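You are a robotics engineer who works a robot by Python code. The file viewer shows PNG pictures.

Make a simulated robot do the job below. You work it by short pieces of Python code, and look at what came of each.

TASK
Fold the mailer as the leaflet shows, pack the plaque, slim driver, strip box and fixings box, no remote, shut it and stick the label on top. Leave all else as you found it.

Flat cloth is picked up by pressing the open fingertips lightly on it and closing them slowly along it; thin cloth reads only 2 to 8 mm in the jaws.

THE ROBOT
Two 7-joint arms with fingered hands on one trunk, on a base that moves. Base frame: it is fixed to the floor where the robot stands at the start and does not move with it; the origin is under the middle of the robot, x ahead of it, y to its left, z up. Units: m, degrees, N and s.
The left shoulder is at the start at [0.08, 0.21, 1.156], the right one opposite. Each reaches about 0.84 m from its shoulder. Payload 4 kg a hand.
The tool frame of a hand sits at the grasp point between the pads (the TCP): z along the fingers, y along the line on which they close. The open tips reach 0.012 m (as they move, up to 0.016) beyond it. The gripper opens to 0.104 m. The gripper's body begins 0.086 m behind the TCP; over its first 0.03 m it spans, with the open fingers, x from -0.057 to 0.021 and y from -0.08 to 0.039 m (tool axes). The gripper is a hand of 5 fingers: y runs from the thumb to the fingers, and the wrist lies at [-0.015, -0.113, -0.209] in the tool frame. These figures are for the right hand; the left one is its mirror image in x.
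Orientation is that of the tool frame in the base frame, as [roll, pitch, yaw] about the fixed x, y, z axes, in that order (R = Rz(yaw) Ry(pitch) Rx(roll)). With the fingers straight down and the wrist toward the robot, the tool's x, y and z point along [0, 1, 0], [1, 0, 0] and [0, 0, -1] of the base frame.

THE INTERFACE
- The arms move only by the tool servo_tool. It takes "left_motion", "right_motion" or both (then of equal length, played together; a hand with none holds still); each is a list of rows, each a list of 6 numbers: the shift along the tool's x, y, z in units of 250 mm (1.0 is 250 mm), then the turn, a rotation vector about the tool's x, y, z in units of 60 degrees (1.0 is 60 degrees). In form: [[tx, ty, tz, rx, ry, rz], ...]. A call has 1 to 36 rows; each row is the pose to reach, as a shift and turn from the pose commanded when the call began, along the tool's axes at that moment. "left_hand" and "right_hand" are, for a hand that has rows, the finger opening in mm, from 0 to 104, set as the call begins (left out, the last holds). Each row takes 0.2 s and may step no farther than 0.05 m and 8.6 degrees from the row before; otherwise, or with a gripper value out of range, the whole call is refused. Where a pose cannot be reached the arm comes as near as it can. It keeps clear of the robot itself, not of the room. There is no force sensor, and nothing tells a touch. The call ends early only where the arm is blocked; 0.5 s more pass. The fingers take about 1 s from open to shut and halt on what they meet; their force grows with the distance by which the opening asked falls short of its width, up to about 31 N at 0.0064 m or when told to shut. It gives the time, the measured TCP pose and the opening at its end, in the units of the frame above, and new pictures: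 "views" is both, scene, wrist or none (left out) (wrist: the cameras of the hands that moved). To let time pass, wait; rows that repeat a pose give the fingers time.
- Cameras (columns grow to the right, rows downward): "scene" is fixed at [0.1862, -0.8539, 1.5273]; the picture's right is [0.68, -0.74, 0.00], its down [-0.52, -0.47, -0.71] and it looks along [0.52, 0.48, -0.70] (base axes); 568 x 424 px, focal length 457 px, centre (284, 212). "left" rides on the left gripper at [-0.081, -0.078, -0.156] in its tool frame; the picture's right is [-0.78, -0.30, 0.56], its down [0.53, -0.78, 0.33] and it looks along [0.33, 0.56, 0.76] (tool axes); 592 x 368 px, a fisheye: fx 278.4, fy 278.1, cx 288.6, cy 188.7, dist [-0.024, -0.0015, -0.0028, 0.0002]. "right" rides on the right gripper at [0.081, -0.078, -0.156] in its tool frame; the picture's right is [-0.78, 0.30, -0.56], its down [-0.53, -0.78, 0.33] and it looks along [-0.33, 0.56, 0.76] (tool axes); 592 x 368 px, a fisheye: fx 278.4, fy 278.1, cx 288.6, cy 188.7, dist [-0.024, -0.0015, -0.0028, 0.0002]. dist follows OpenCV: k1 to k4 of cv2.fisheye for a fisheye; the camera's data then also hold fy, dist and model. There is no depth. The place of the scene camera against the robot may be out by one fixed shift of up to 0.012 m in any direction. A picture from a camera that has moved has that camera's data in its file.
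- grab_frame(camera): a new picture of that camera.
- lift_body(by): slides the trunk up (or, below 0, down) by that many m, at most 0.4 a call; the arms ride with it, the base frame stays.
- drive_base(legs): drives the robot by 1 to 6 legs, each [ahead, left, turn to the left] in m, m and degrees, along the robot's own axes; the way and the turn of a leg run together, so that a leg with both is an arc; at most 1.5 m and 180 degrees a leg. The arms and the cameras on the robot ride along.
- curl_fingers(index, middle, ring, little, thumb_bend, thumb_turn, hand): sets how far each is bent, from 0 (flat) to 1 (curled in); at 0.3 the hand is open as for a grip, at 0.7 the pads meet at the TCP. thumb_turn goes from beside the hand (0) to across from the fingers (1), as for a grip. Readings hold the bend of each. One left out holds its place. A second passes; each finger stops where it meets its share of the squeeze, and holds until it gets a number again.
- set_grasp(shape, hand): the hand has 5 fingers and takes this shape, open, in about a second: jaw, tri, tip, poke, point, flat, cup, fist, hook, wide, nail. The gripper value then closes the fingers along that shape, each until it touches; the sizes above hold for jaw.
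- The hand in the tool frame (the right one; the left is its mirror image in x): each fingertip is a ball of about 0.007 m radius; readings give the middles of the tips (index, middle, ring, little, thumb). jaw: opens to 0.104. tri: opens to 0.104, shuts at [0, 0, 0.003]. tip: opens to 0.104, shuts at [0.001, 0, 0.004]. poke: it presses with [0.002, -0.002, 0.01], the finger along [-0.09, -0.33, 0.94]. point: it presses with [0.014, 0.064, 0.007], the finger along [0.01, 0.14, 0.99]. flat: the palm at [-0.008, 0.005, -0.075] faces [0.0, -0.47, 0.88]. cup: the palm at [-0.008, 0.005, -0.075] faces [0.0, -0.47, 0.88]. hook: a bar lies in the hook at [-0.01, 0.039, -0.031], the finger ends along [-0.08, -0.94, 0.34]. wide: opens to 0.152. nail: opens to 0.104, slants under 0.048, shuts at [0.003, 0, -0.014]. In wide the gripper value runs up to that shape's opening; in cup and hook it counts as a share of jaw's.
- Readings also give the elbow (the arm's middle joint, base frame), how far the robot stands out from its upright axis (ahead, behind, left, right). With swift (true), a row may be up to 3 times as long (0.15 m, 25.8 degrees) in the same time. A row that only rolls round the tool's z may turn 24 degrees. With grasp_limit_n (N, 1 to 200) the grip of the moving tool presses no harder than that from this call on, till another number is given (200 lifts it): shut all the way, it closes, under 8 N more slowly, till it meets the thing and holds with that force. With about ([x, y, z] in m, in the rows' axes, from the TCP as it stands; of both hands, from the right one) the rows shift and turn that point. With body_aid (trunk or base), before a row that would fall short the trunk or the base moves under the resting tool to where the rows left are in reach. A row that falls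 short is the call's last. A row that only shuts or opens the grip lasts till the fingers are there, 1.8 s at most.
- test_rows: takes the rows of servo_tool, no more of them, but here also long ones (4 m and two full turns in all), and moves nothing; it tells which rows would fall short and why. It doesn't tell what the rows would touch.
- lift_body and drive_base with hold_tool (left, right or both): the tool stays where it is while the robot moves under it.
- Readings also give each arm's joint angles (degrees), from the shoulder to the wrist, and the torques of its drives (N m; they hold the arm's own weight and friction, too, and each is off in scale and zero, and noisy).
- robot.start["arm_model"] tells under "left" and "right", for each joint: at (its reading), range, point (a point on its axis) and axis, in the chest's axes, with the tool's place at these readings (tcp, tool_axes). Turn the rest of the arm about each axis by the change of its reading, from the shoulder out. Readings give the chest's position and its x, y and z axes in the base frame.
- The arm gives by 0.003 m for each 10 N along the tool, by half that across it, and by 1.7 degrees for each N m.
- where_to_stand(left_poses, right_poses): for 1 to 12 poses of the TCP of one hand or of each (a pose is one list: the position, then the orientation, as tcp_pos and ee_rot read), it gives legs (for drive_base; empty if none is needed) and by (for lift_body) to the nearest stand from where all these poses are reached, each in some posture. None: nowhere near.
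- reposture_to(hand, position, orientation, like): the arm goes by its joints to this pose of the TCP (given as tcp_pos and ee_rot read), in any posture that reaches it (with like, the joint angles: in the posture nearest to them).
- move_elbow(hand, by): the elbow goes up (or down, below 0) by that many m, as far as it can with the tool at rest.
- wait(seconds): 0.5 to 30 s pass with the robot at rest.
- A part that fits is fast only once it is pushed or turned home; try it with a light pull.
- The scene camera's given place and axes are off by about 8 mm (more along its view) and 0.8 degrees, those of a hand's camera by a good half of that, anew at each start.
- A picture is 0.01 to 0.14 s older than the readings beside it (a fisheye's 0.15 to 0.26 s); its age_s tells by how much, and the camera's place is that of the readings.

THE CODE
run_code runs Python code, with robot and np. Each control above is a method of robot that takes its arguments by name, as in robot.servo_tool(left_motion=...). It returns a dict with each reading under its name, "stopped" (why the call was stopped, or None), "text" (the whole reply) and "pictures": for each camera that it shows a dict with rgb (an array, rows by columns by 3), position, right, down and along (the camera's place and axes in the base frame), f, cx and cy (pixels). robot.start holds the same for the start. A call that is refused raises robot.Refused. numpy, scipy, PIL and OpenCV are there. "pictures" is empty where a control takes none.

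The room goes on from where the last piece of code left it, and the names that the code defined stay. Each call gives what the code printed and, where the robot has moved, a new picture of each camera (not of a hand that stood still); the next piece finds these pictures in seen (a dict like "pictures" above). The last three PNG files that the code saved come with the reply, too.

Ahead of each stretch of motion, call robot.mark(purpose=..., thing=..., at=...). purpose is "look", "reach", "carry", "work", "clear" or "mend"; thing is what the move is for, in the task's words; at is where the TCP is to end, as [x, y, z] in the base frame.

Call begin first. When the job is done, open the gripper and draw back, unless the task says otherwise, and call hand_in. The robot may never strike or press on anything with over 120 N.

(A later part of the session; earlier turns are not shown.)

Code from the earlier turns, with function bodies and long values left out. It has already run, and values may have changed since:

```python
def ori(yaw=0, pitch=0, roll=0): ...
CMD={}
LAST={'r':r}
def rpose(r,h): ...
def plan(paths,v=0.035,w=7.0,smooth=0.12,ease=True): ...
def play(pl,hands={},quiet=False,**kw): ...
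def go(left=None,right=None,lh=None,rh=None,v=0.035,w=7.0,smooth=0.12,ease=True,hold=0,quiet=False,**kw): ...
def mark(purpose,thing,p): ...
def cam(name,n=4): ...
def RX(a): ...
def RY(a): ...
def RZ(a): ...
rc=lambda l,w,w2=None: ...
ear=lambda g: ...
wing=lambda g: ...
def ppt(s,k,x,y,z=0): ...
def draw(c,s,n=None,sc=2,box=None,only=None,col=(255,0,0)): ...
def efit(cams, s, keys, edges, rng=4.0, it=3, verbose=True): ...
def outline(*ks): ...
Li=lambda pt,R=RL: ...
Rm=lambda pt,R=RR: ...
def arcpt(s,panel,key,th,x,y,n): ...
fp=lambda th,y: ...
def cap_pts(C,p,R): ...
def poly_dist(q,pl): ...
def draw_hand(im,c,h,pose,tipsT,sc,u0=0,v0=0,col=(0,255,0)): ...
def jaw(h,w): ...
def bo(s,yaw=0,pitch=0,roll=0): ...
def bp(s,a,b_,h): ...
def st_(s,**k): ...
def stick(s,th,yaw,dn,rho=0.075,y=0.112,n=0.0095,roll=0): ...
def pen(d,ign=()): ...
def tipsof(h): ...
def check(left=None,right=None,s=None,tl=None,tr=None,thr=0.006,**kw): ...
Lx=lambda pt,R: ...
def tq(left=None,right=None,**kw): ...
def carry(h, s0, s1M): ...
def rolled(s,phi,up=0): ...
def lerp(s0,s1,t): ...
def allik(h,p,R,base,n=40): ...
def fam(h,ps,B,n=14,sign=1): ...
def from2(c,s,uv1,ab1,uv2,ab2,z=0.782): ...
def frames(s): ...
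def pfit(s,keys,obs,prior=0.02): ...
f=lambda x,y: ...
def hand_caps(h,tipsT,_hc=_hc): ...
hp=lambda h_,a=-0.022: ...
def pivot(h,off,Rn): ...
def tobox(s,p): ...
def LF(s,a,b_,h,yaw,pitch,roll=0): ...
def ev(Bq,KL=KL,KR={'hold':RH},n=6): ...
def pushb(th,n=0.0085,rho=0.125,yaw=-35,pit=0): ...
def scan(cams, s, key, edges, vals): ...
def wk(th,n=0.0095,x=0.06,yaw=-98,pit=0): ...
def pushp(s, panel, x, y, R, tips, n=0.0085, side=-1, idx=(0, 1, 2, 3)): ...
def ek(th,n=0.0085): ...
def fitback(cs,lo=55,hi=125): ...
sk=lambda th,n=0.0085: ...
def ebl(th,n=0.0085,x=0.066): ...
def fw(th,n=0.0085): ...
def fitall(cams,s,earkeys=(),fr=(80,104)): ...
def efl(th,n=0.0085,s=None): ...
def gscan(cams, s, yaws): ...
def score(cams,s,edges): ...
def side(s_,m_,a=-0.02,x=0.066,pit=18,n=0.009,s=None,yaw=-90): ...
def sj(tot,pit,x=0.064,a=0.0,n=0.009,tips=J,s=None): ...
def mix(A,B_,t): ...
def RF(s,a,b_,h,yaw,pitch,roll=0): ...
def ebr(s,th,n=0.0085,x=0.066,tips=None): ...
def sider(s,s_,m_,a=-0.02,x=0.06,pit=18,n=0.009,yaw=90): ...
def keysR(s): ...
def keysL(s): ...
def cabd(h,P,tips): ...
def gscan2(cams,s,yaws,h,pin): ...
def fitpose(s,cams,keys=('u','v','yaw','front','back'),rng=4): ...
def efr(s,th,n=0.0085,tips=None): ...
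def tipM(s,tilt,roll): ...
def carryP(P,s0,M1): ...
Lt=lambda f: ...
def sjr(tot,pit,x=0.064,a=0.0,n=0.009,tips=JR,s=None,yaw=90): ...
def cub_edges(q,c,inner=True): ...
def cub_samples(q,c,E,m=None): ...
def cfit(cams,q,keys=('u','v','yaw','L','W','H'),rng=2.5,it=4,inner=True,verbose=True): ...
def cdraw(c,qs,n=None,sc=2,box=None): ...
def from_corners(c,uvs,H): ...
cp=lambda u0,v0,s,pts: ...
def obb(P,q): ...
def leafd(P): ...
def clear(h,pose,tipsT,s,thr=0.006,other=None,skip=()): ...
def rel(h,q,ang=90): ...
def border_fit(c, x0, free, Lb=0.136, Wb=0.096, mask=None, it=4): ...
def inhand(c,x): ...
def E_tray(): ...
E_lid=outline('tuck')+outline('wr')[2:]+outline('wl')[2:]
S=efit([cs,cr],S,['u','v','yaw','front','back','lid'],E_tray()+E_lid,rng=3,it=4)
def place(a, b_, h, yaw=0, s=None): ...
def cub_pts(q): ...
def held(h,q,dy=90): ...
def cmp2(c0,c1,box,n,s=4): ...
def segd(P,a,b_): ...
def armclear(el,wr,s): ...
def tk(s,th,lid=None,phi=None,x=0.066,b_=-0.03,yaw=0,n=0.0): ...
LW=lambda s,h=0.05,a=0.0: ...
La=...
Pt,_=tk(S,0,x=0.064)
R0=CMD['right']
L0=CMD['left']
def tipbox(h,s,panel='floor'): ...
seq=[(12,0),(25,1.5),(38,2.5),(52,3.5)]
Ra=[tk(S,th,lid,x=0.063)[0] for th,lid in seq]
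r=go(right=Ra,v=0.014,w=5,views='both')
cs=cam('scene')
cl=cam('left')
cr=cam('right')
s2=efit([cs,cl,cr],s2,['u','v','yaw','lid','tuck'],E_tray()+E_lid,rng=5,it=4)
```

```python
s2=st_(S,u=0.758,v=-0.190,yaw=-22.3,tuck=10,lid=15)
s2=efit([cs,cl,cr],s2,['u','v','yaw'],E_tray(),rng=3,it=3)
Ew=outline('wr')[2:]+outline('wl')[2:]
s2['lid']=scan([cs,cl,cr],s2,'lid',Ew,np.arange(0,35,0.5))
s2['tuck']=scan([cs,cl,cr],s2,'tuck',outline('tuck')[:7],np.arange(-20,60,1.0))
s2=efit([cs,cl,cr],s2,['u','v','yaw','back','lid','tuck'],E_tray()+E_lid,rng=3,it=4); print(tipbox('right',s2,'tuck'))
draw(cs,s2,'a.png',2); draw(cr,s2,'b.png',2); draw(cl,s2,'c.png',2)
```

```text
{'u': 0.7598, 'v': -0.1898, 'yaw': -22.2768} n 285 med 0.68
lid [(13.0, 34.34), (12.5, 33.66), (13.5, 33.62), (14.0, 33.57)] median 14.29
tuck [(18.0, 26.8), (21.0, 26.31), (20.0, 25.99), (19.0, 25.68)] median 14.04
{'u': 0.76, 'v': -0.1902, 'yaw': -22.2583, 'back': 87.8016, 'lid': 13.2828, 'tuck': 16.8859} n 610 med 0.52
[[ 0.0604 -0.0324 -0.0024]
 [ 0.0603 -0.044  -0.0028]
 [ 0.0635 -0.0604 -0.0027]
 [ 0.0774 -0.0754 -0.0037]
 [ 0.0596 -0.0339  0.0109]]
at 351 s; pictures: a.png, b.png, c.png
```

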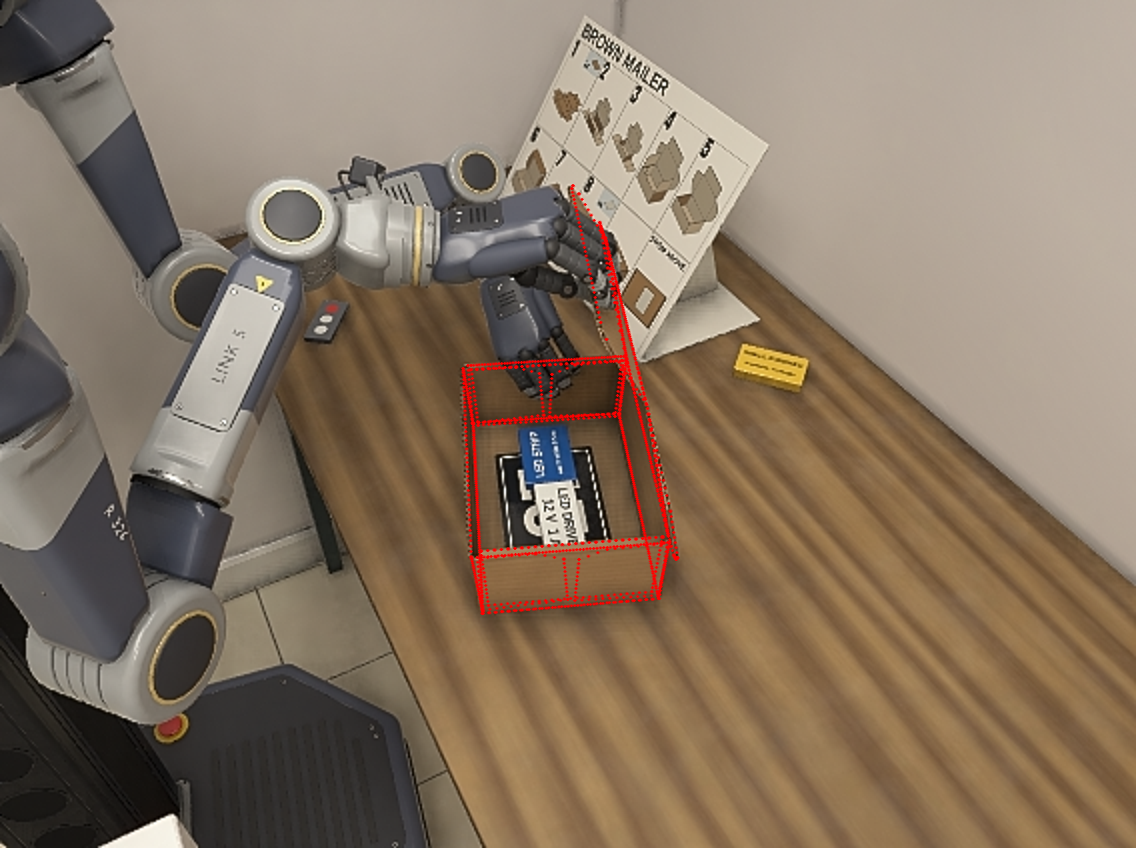

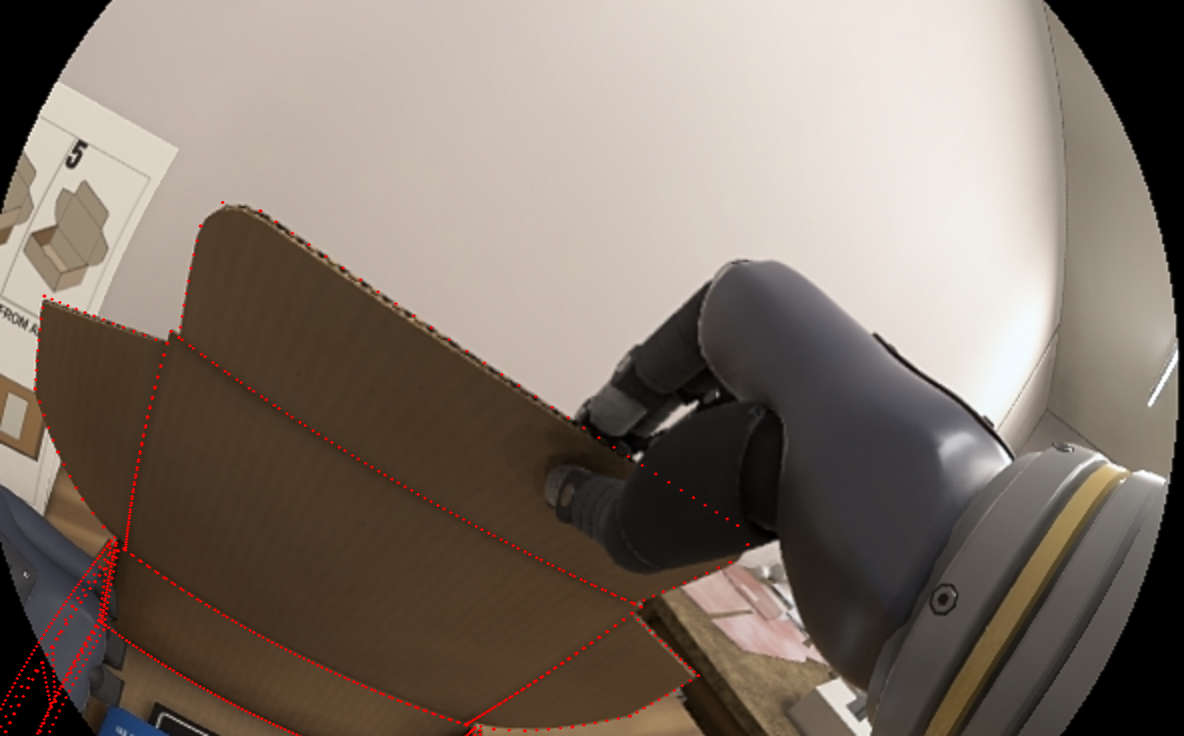

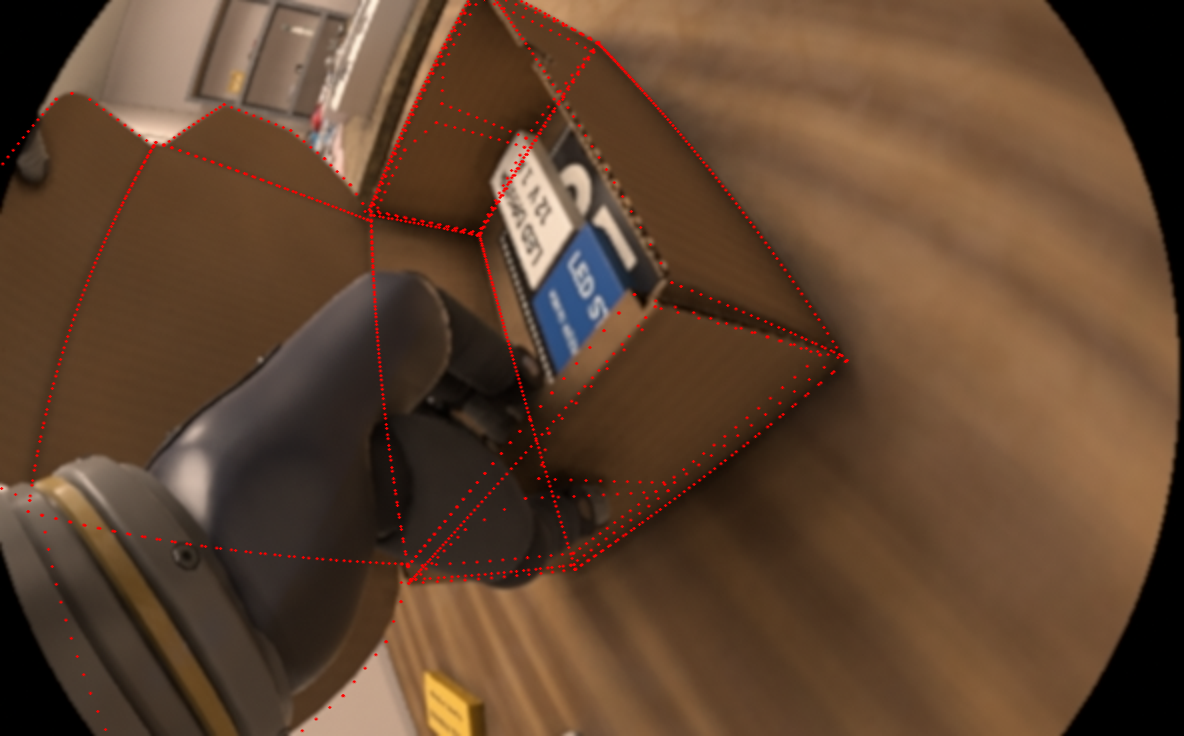

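```python
S.update(u=s2['u'],v=s2['v'],yaw=s2['yaw'],back=s2['back'])
Ra=[tk(S,60,6,phi=52,x=0.060)[0],tk(S,75,6,phi=60,x=0.060)[0]]
r=go(right=Ra,v=0.008,w=5,views='both'); print(r['right_bend'])
cs=cam('scene'); cl=cam('left'); cr=cam('right')
s2=dict(S)
s2['lid']=scan([cs,cl,cr],s2,'lid',Ew,np.arange(-5,40,0.5))
s2['tuck']=scan([cs,cl,cr],s2,'tuck',outline('tuck')[:7],np.arange(0,100,1.0))
s2=efit([cs,cl,cr],s2,['u','v','yaw','back','lid','tuck'],E_tray()+E_lid,rng=3,it=4); print(tipbox('right',s2,'tuck'))
draw(cs,s2,'a.png',2); draw(cr,s2,'b.png',2); draw(cl,s2,'c.png',2)
```

```text
t 352.7 stopped: None
  left tcp [ 0.8019 -0.0696  0.8366] err mm [-2.1  1.   4.6] rot [-0.  -0.3 -0.2] w 0.0022 elb [0.48 0.02 1.03] q [-28.9, 20.8, 48.5, 73.9, 26.9, -89.3, -126.3] tq [0.11, 7.07, -1.35, 3.98, 1.53, 0.0, 0.11]
  right tcp [ 0.7598 -0.224   1.0577] err mm [-4.6  0.5  5.7] rot [-0.3 -0.6  0.5] w 0.0 elb [ 0.31 -0.34  1.02] q [-20.1, -4.4, -31.4, 98.8, -98.5, -62.8, 88.3] tq [-0.11, 1.98, -0.52, 3.35, 0.01, 0.21, 0.1]
[0.7, 0.71, 0.71, 0.7, 0.69, 1.0]
lid [(7.0, 31.68), (7.5, 31.64), (6.5, 31.31), (8.0, 31.06)] median 13.06
tuck [(68.0, 28.94), (69.0, 28.87), (70.0, 27.33), (67.0, 26.32)] median 10.8
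{'u': 0.7609, 'v': -0.19, 'yaw': -22.1493, 'back': 87.3408, 'lid': 8.4497, 'tuck': 66.7433} n 552 med 0.5
[[ 0.0599 -0.0295 -0.0031]
 [ 0.0614 -0.0428 -0.0044]
 [ 0.0643 -0.059  -0.004 ]
 [ 0.075  -0.075  -0.0128]
 [ 0.0645 -0.0331  0.0079]]
at 353 s; pictures: scene, right, a.png, b.png, c.png
```

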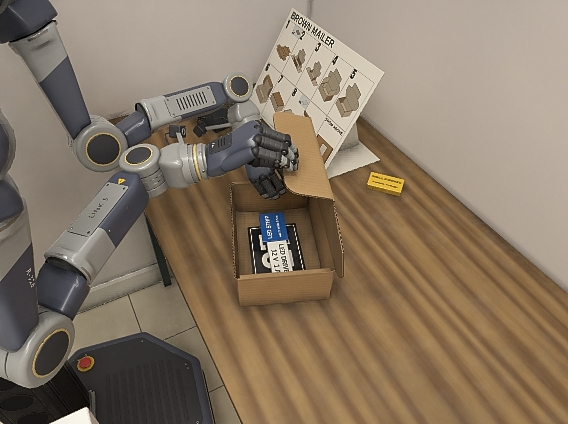

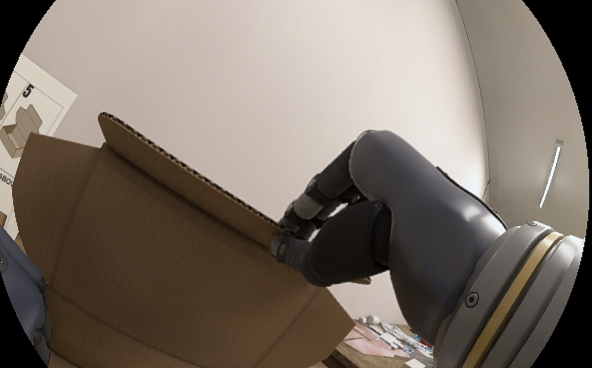

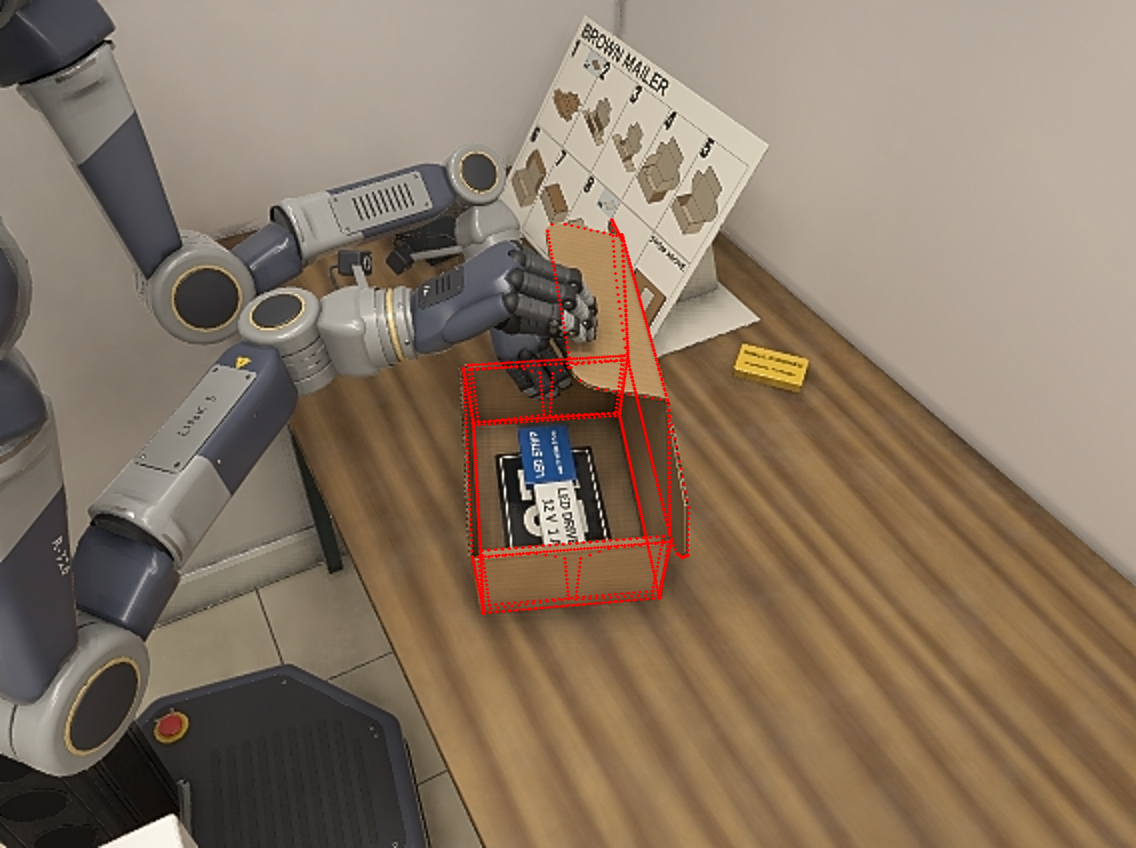

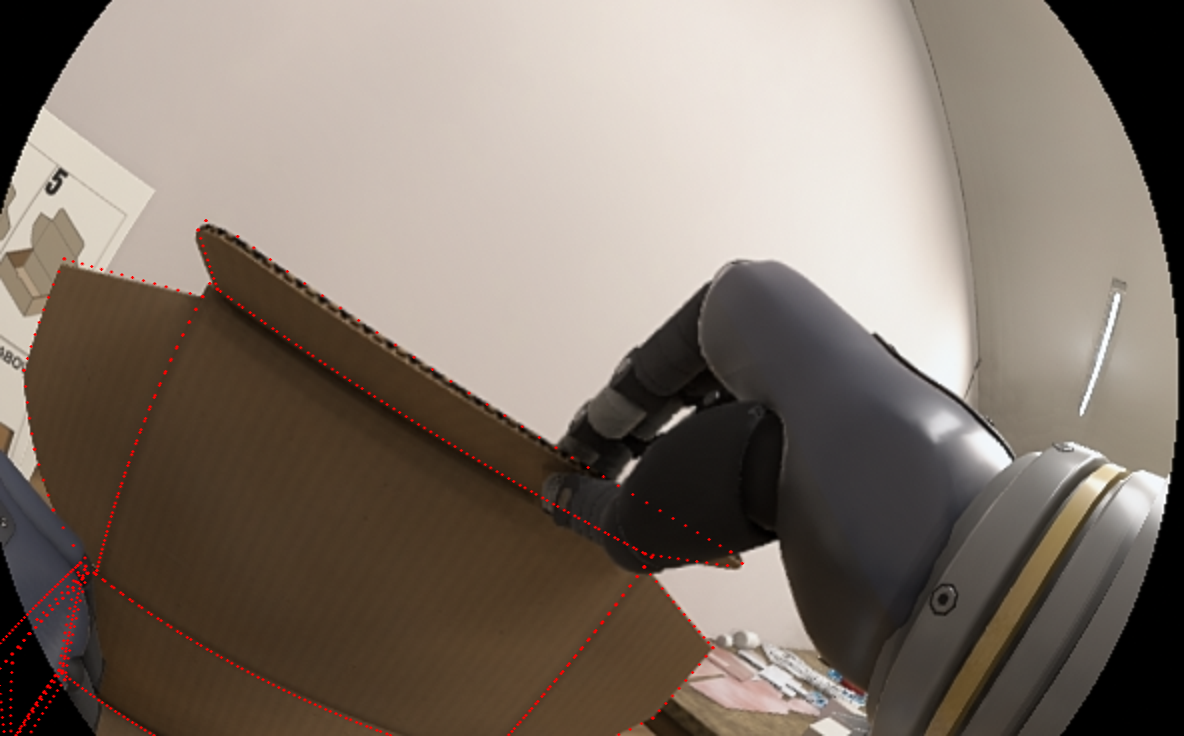

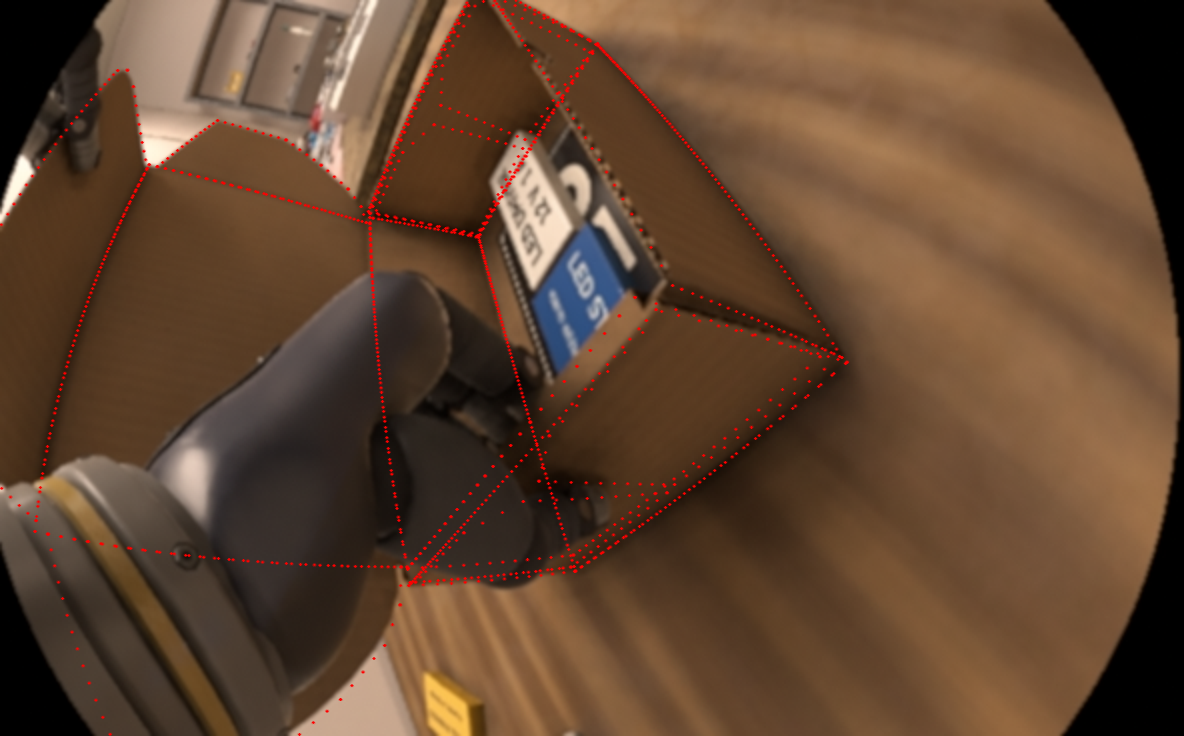

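```python
Ra=[tk(S,92,4,phi=67,x=0.061)[0],tk(S,111,2,phi=73,x=0.061)[0]]
for P in Ra: print(clear('right',P,tipsof('right'),None,0.03,other=('left',CMD['left'],tipsof('left'))))
print(tq(right=Ra)[:2])
r=go(right=Ra,v=0.012,w=5,views='both'); print(r['right_bend'])
cs=cam('scene'); cl=cam('left'); cr=cam('right')
s2=dict(S)
s2['lid']=scan([cs,cl,cr],s2,'lid',Ew,np.arange(-5,40,0.5))
s2['tuck']=scan([cs,cl,cr],s2,'tuck',outline('tuck')[:7],np.arange(70,125,1.0))
s2=efit([cs,cl,cr],s2,['u','v','yaw','back','lid','tuck'],E_tray()+E_lid,rng=3,it=4); print(tipbox('right',s2,'tuck'))
draw(cs,s2,'a.png',2); draw(cr,s2,'b.png',2)
```

```text
{}
{}
(2, 'every row is in reach')
t 354.1 stopped: None
  left tcp [ 0.802  -0.0699  0.8367] err mm [-2.   0.7  4.7] rot [-0.1 -0.3 -0.3] w 0.0021 elb [0.48 0.01 1.03] q [-28.9, 20.8, 48.5, 73.8, 26.9, -89.2, -126.4] tq [0.9, 7.14, -1.26, 3.88, 1.15, -0.08, 0.15]
  right tcp [ 0.7717 -0.2291  1.0273] err mm [-5.1  0.4  9. ] rot [-0.5 -1.7 -0.1] w 0.0017 elb [ 0.32 -0.34  1.01] q [-19.9, -2.2, -28.7, 80.4, -120.2, -68.7, 112.9] tq [0.08, 0.12, -0.5, 0.84, 1.63, 1.14, 0.14]
[0.7, 0.7, 0.71, 0.7, 0.69, 1.0]
lid [(1.5, 27.47), (2.0, 26.89), (1.0, 26.87), (2.5, 26.14)] median 11.09
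tuck [(101.0, 32.21), (100.0, 31.85), (102.0, 27.41), (99.0, 26.11)] median 13.64
{'u': 0.7607, 'v': -0.1903, 'yaw': -22.4018, 'back': 85.5465, 'lid': 6.2057, 'tuck': 98.5304} n 567 med 0.48
[[ 0.0589 -0.0299 -0.0033]
 [ 0.0591 -0.0427 -0.0052]
 [ 0.0619 -0.0595 -0.0049]
 [ 0.0719 -0.0748 -0.0137]
 [ 0.0663 -0.0318  0.0094]]
at 354 s; pictures: scene, right, a.png, b.png
```

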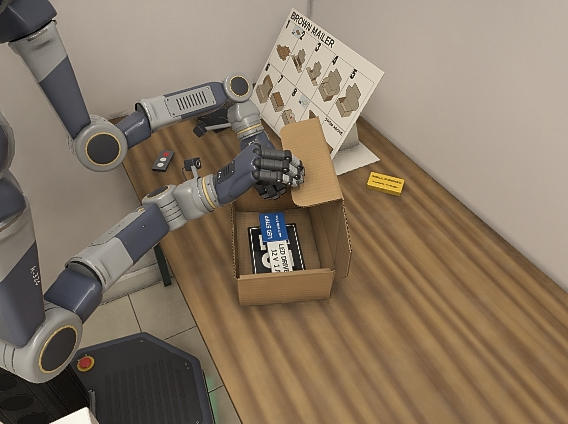

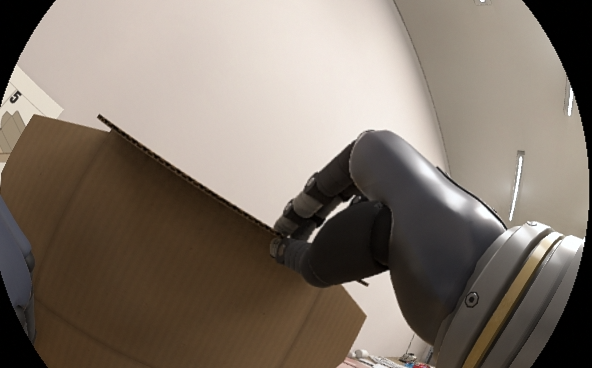

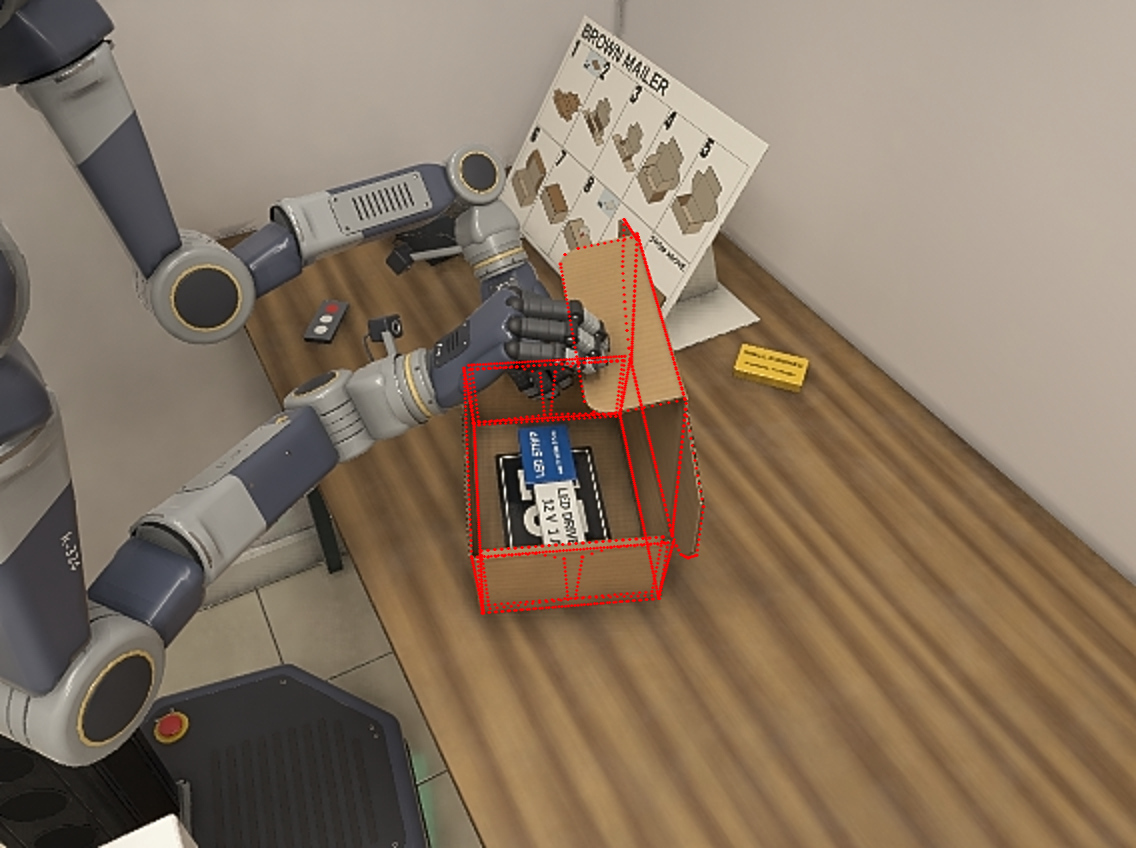

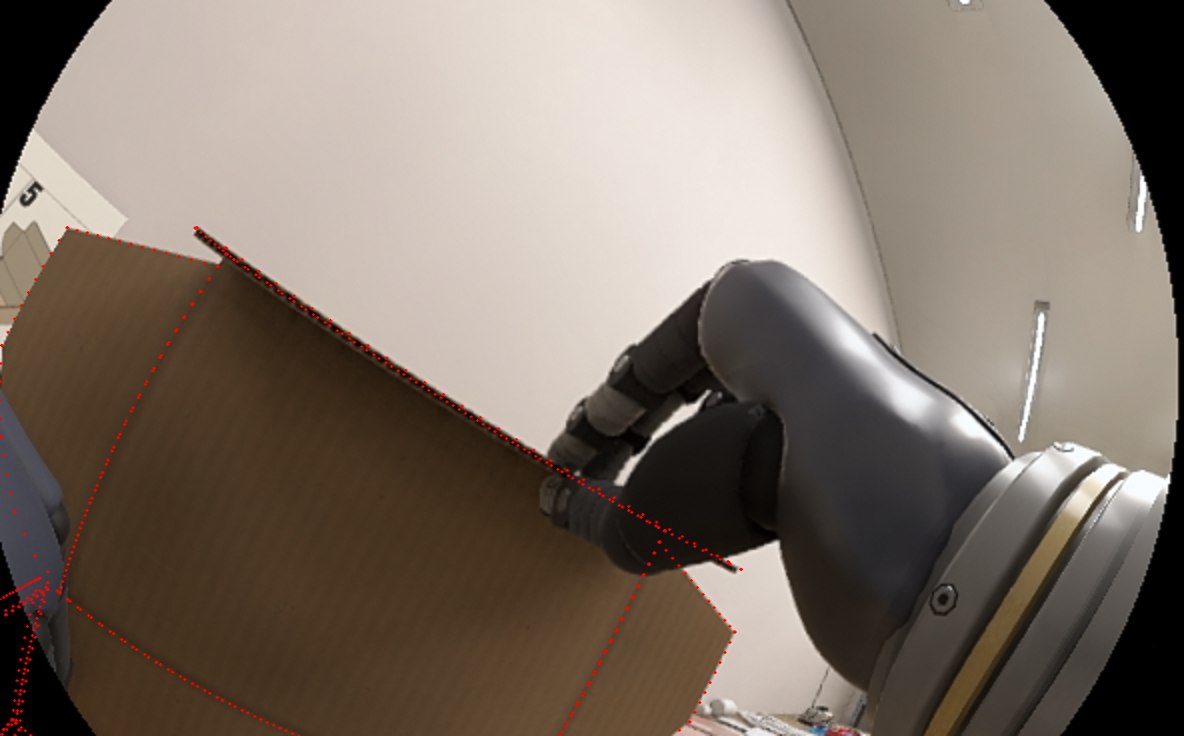

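```python
S.update(u=s2['u'],v=s2['v'],yaw=s2['yaw'],back=87.0)
P1=tk(S,66,0,phi=60,x=0.063)[0]; P2=(P1[0]-P1[1]@[0,0,0.06],P1[1])
Rret=(np.array([0.645,-0.30,1.03]),ori(-5,35))
mark('clear','tuck flap of the mailer',Rret[0])
check(right=[P1,P2,Rret],s=st_(S,tuck=58,lid=0),tr=jaw('right',50),thr=0.004)
r=play({'right':plan({'right':[tk(S,88,2,phi=67,x=0.062)[0],P1]},v=0.02,w=6,ease=False)['right']},{},quiet=True)
r=go(right=[P1,P2,Rret],rh=66,v=[0.01,0.025,0.04],views='both',grasp_limit_n=200,hold=0)
cs=cam('scene'); cl=cam('left'); cr=cam('right')
s2=dict(S)
s2['lid']=scan([cs,cl,cr],s2,'lid',Ew,np.arange(-10,20,0.5))
s2['tuck']=scan([cs,cl,cr],s2,'tuck',outline('tuck')[:7],np.arange(30,90,1.0))
s2=efit([cs,cl,cr],s2,['u','v','yaw','back','lid','tuck'],E_tray()+E_lid,rng=3,it=4)
draw(cs,s2,'a.png',2); draw(cr,s2,'b.png',2)
```

```text
right 9 {'f0-tuck': (3, 0), 't0-tuck': (1, 0), 'f1-tuck': (0, 0), 't1-tuck': (-5, 0), 'f2-tuck': (4, 0), 't2-tuck': (-1, 0), 't3-tuck': (1, 1)}
9 rows: every row is in reach
right fingertips at the last pose, as now bent (base frame): [[0.515, -0.494, 1.029], [0.511, -0.507, 1.031], [0.501, -0.521, 1.033], [0.492, -0.533, 1.045], [0.504, -0.491, 1.022]]
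t 357.8 stopped: None
  left tcp [ 0.802  -0.0699  0.8369] err mm [-2.   0.7  4.9] rot [ 0.1 -0.3 -0.2] w 0.0014 elb [0.48 0.02 1.03] q [-29.0, 20.8, 48.5, 74.0, 26.9, -89.3, -126.2] tq [0.46, 7.21, -1.36, 3.62, 1.29, 0.18, 0.08]
  right tcp [ 0.6425 -0.2996  1.0286] err mm [-2.5  0.4 -1.4] rot [-0.  -0.5 -0.1] w 0.0657 elb [ 0.14 -0.39  1.1 ] q [-26.4, -41.1, -2.1, 133.9, -48.7, -30.6, 50.4] tq [-0.08, -1.46, 0.28, 6.51, -0.4, 0.82, -0.02]
lid [(2.0, 23.46), (1.5, 22.69), (0.5, 22.34), (0.0, 22.33)] median 16.96
tuck [(53.0, 35.62), (55.0, 34.55), (52.0, 34.48), (54.0, 34.34)] median 12.72
{'u': 0.7597, 'v': -0.1896, 'yaw': -21.2421, 'back': 87.5168, 'lid': 0.8627, 'tuck': 53.6663} n 745 med 0.58
at 358 s; pictures: scene, right, a.png, b.png
```

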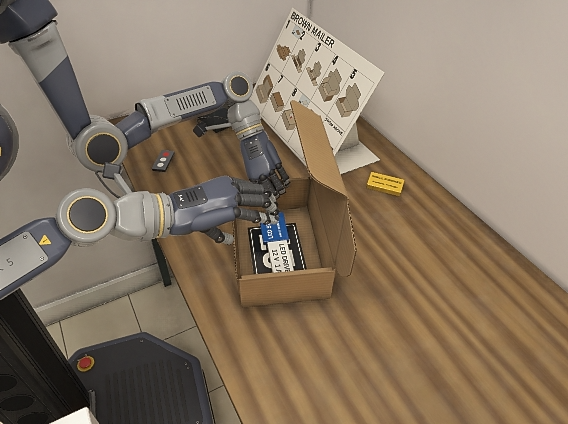

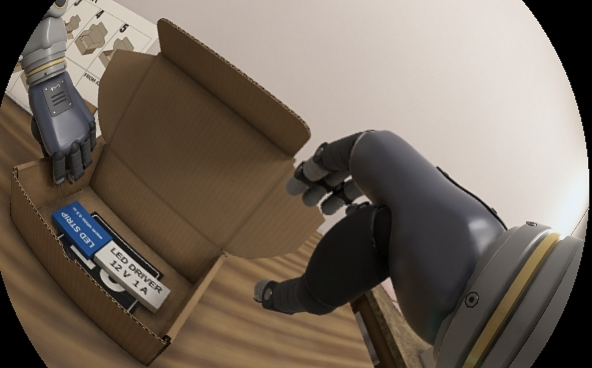

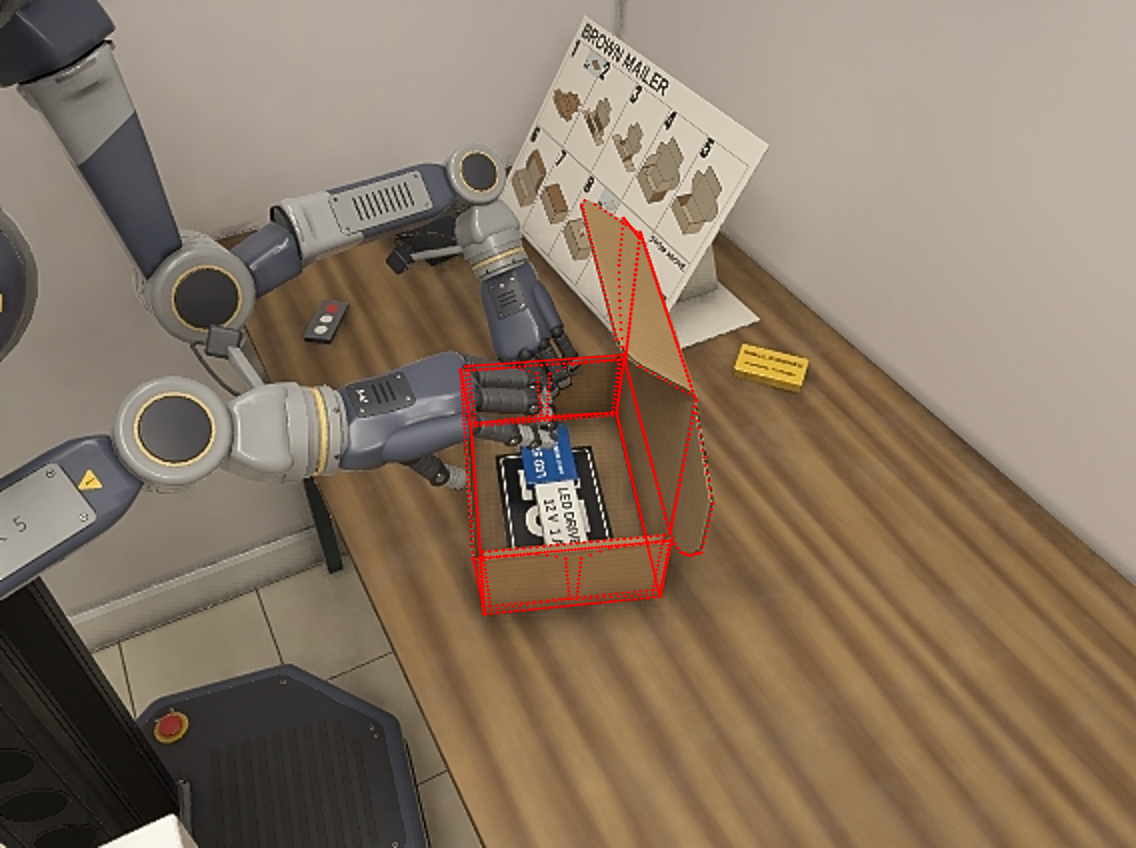

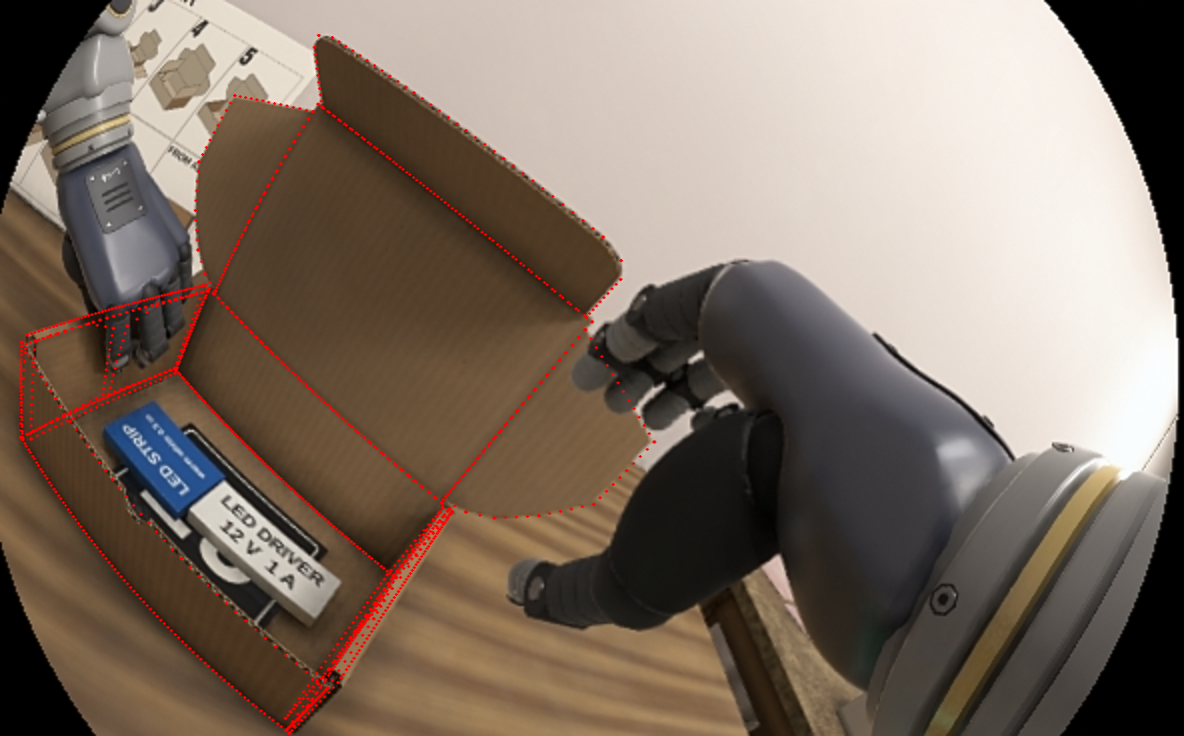

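```python
S=s2; S2=st_(S,u=0.76,v=0.03,yaw=-5)
L0=(CMD['left'][0]+[-0.002,0.0007,0.003],CMD['left'][1])
def smix(A,B_,t): return st_(A,**{k:A[k]+(B_[k]-A[k])*t for k in ('u','v','yaw')})
ts=(0.33,0.66,1.0)
La=[carryP(L0,S,frames(smix(S,S2,t))['floor']) for t in ts]
Rrdy=(np.array([0.755,-0.375,0.885]),ori(25,3)); R0=CMD['right']
Ra=[(R0[0]+[0.005,-0.025,-0.02],mix(R0,Rrdy,0.2)[1]),(np.array([0.68,-0.36,0.96]),mix(R0,Rrdy,0.6)[1]),Rrdy]
pl=plan({'left':La,'right':Ra},v=0.02,w=5); N=len(pl['left'])
for i in range(N):
    t=(pl['left'][i][0][1]-L0[0][1])/(La[-1][0][1]-L0[0][1]); s_=smix(S,S2,t)
    print(i,clear('right',pl['right'][i],jaw('right',66),s_,0.04),{k:v for k,v in clear('left',pl['left'][i],tipsof('left'),None,0.03).items()},end=' | ')
print(tq(left=La,right=Ra,v=0.02,w=5)[:2])
```

```text
0 {} {} | 1 {} {} | 2 {} {} | 3 {} {} | 4 {} {} | 5 {} {} | 6 {} {} | 7 {} {} | 8 {} {} | 9 {} {} | 10 {} {} | 11 {} {} | 12 {} {} | 13 {} {} | (14, 'every row is in reach')
at 358 s; pictures: scene
```

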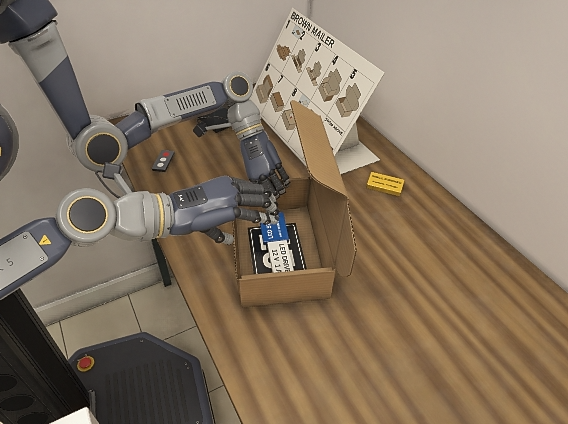

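```python
mark('carry','mailer',La[-1][0])
r=play(pl,{},views='both')
cs=cam('scene'); cl=cam('left'); cr=cam('right')
best=None
for dy in (-6,-3,0):
    s2=st_(S2,yaw=S2['yaw']+dy); pv=bp(S2,0,0.129,0); d=pv-bp(s2,0,0.129,0); s2['u']+=d[0]; s2['v']+=d[1]
    s2=efit([cs,cl,cr],s2,['u','v','yaw'],E_tray()+E_lid,rng=4,it=4)
s2=efit([cs,cl,cr],s2,['u','v','yaw','back','lid','tuck'],E_tray()+E_lid,rng=3,it=4)
draw(cs,s2,'a.png',2); draw(cr,s2,'b.png',2); draw(cl,s2,'c.png',2)
```

```text
t 362.2 stopped: None
  left tcp [0.7662 0.1573 0.839 ] err mm [-0.9  0.5  4. ] rot [-0.2  0.  -0.3] w 0.0018 elb [0.5  0.05 1.03] q [-0.4, 19.7, 58.6, 78.3, 22.8, -105.3, -143.1] tq [0.52, 6.04, -1.56, 3.97, 1.07, -0.23, 0.0]
  right tcp [ 0.752  -0.376   0.8849] err mm [-3.  -1.  -0.1] rot [ 0.2 -0.1 -0. ] w 0.0657 elb [ 0.39 -0.3   1.02] q [-29.5, 12.6, 48.0, 91.7, 23.2, -76.2, -55.5] tq [0.77, 6.51, -0.69, 5.74, 0.69, 0.46, 0.07]
{'u': 0.7471, 'v': 0.0331, 'yaw': -10.1093} n 295 med 0.92
{'u': 0.7552, 'v': 0.0313, 'yaw': -7.8995} n 281 med 0.93
{'u': 0.7628, 'v': 0.0317, 'yaw': -6.8486} n 321 med 0.92
{'u': 0.7649, 'v': 0.0307, 'yaw': -6.8376, 'back': 90.1908, 'lid': -2.6362, 'tuck': 53.1659} n 323 med 0.92
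at 362 s; pictures: scene, right, left, a.png, b.png, c.png
```

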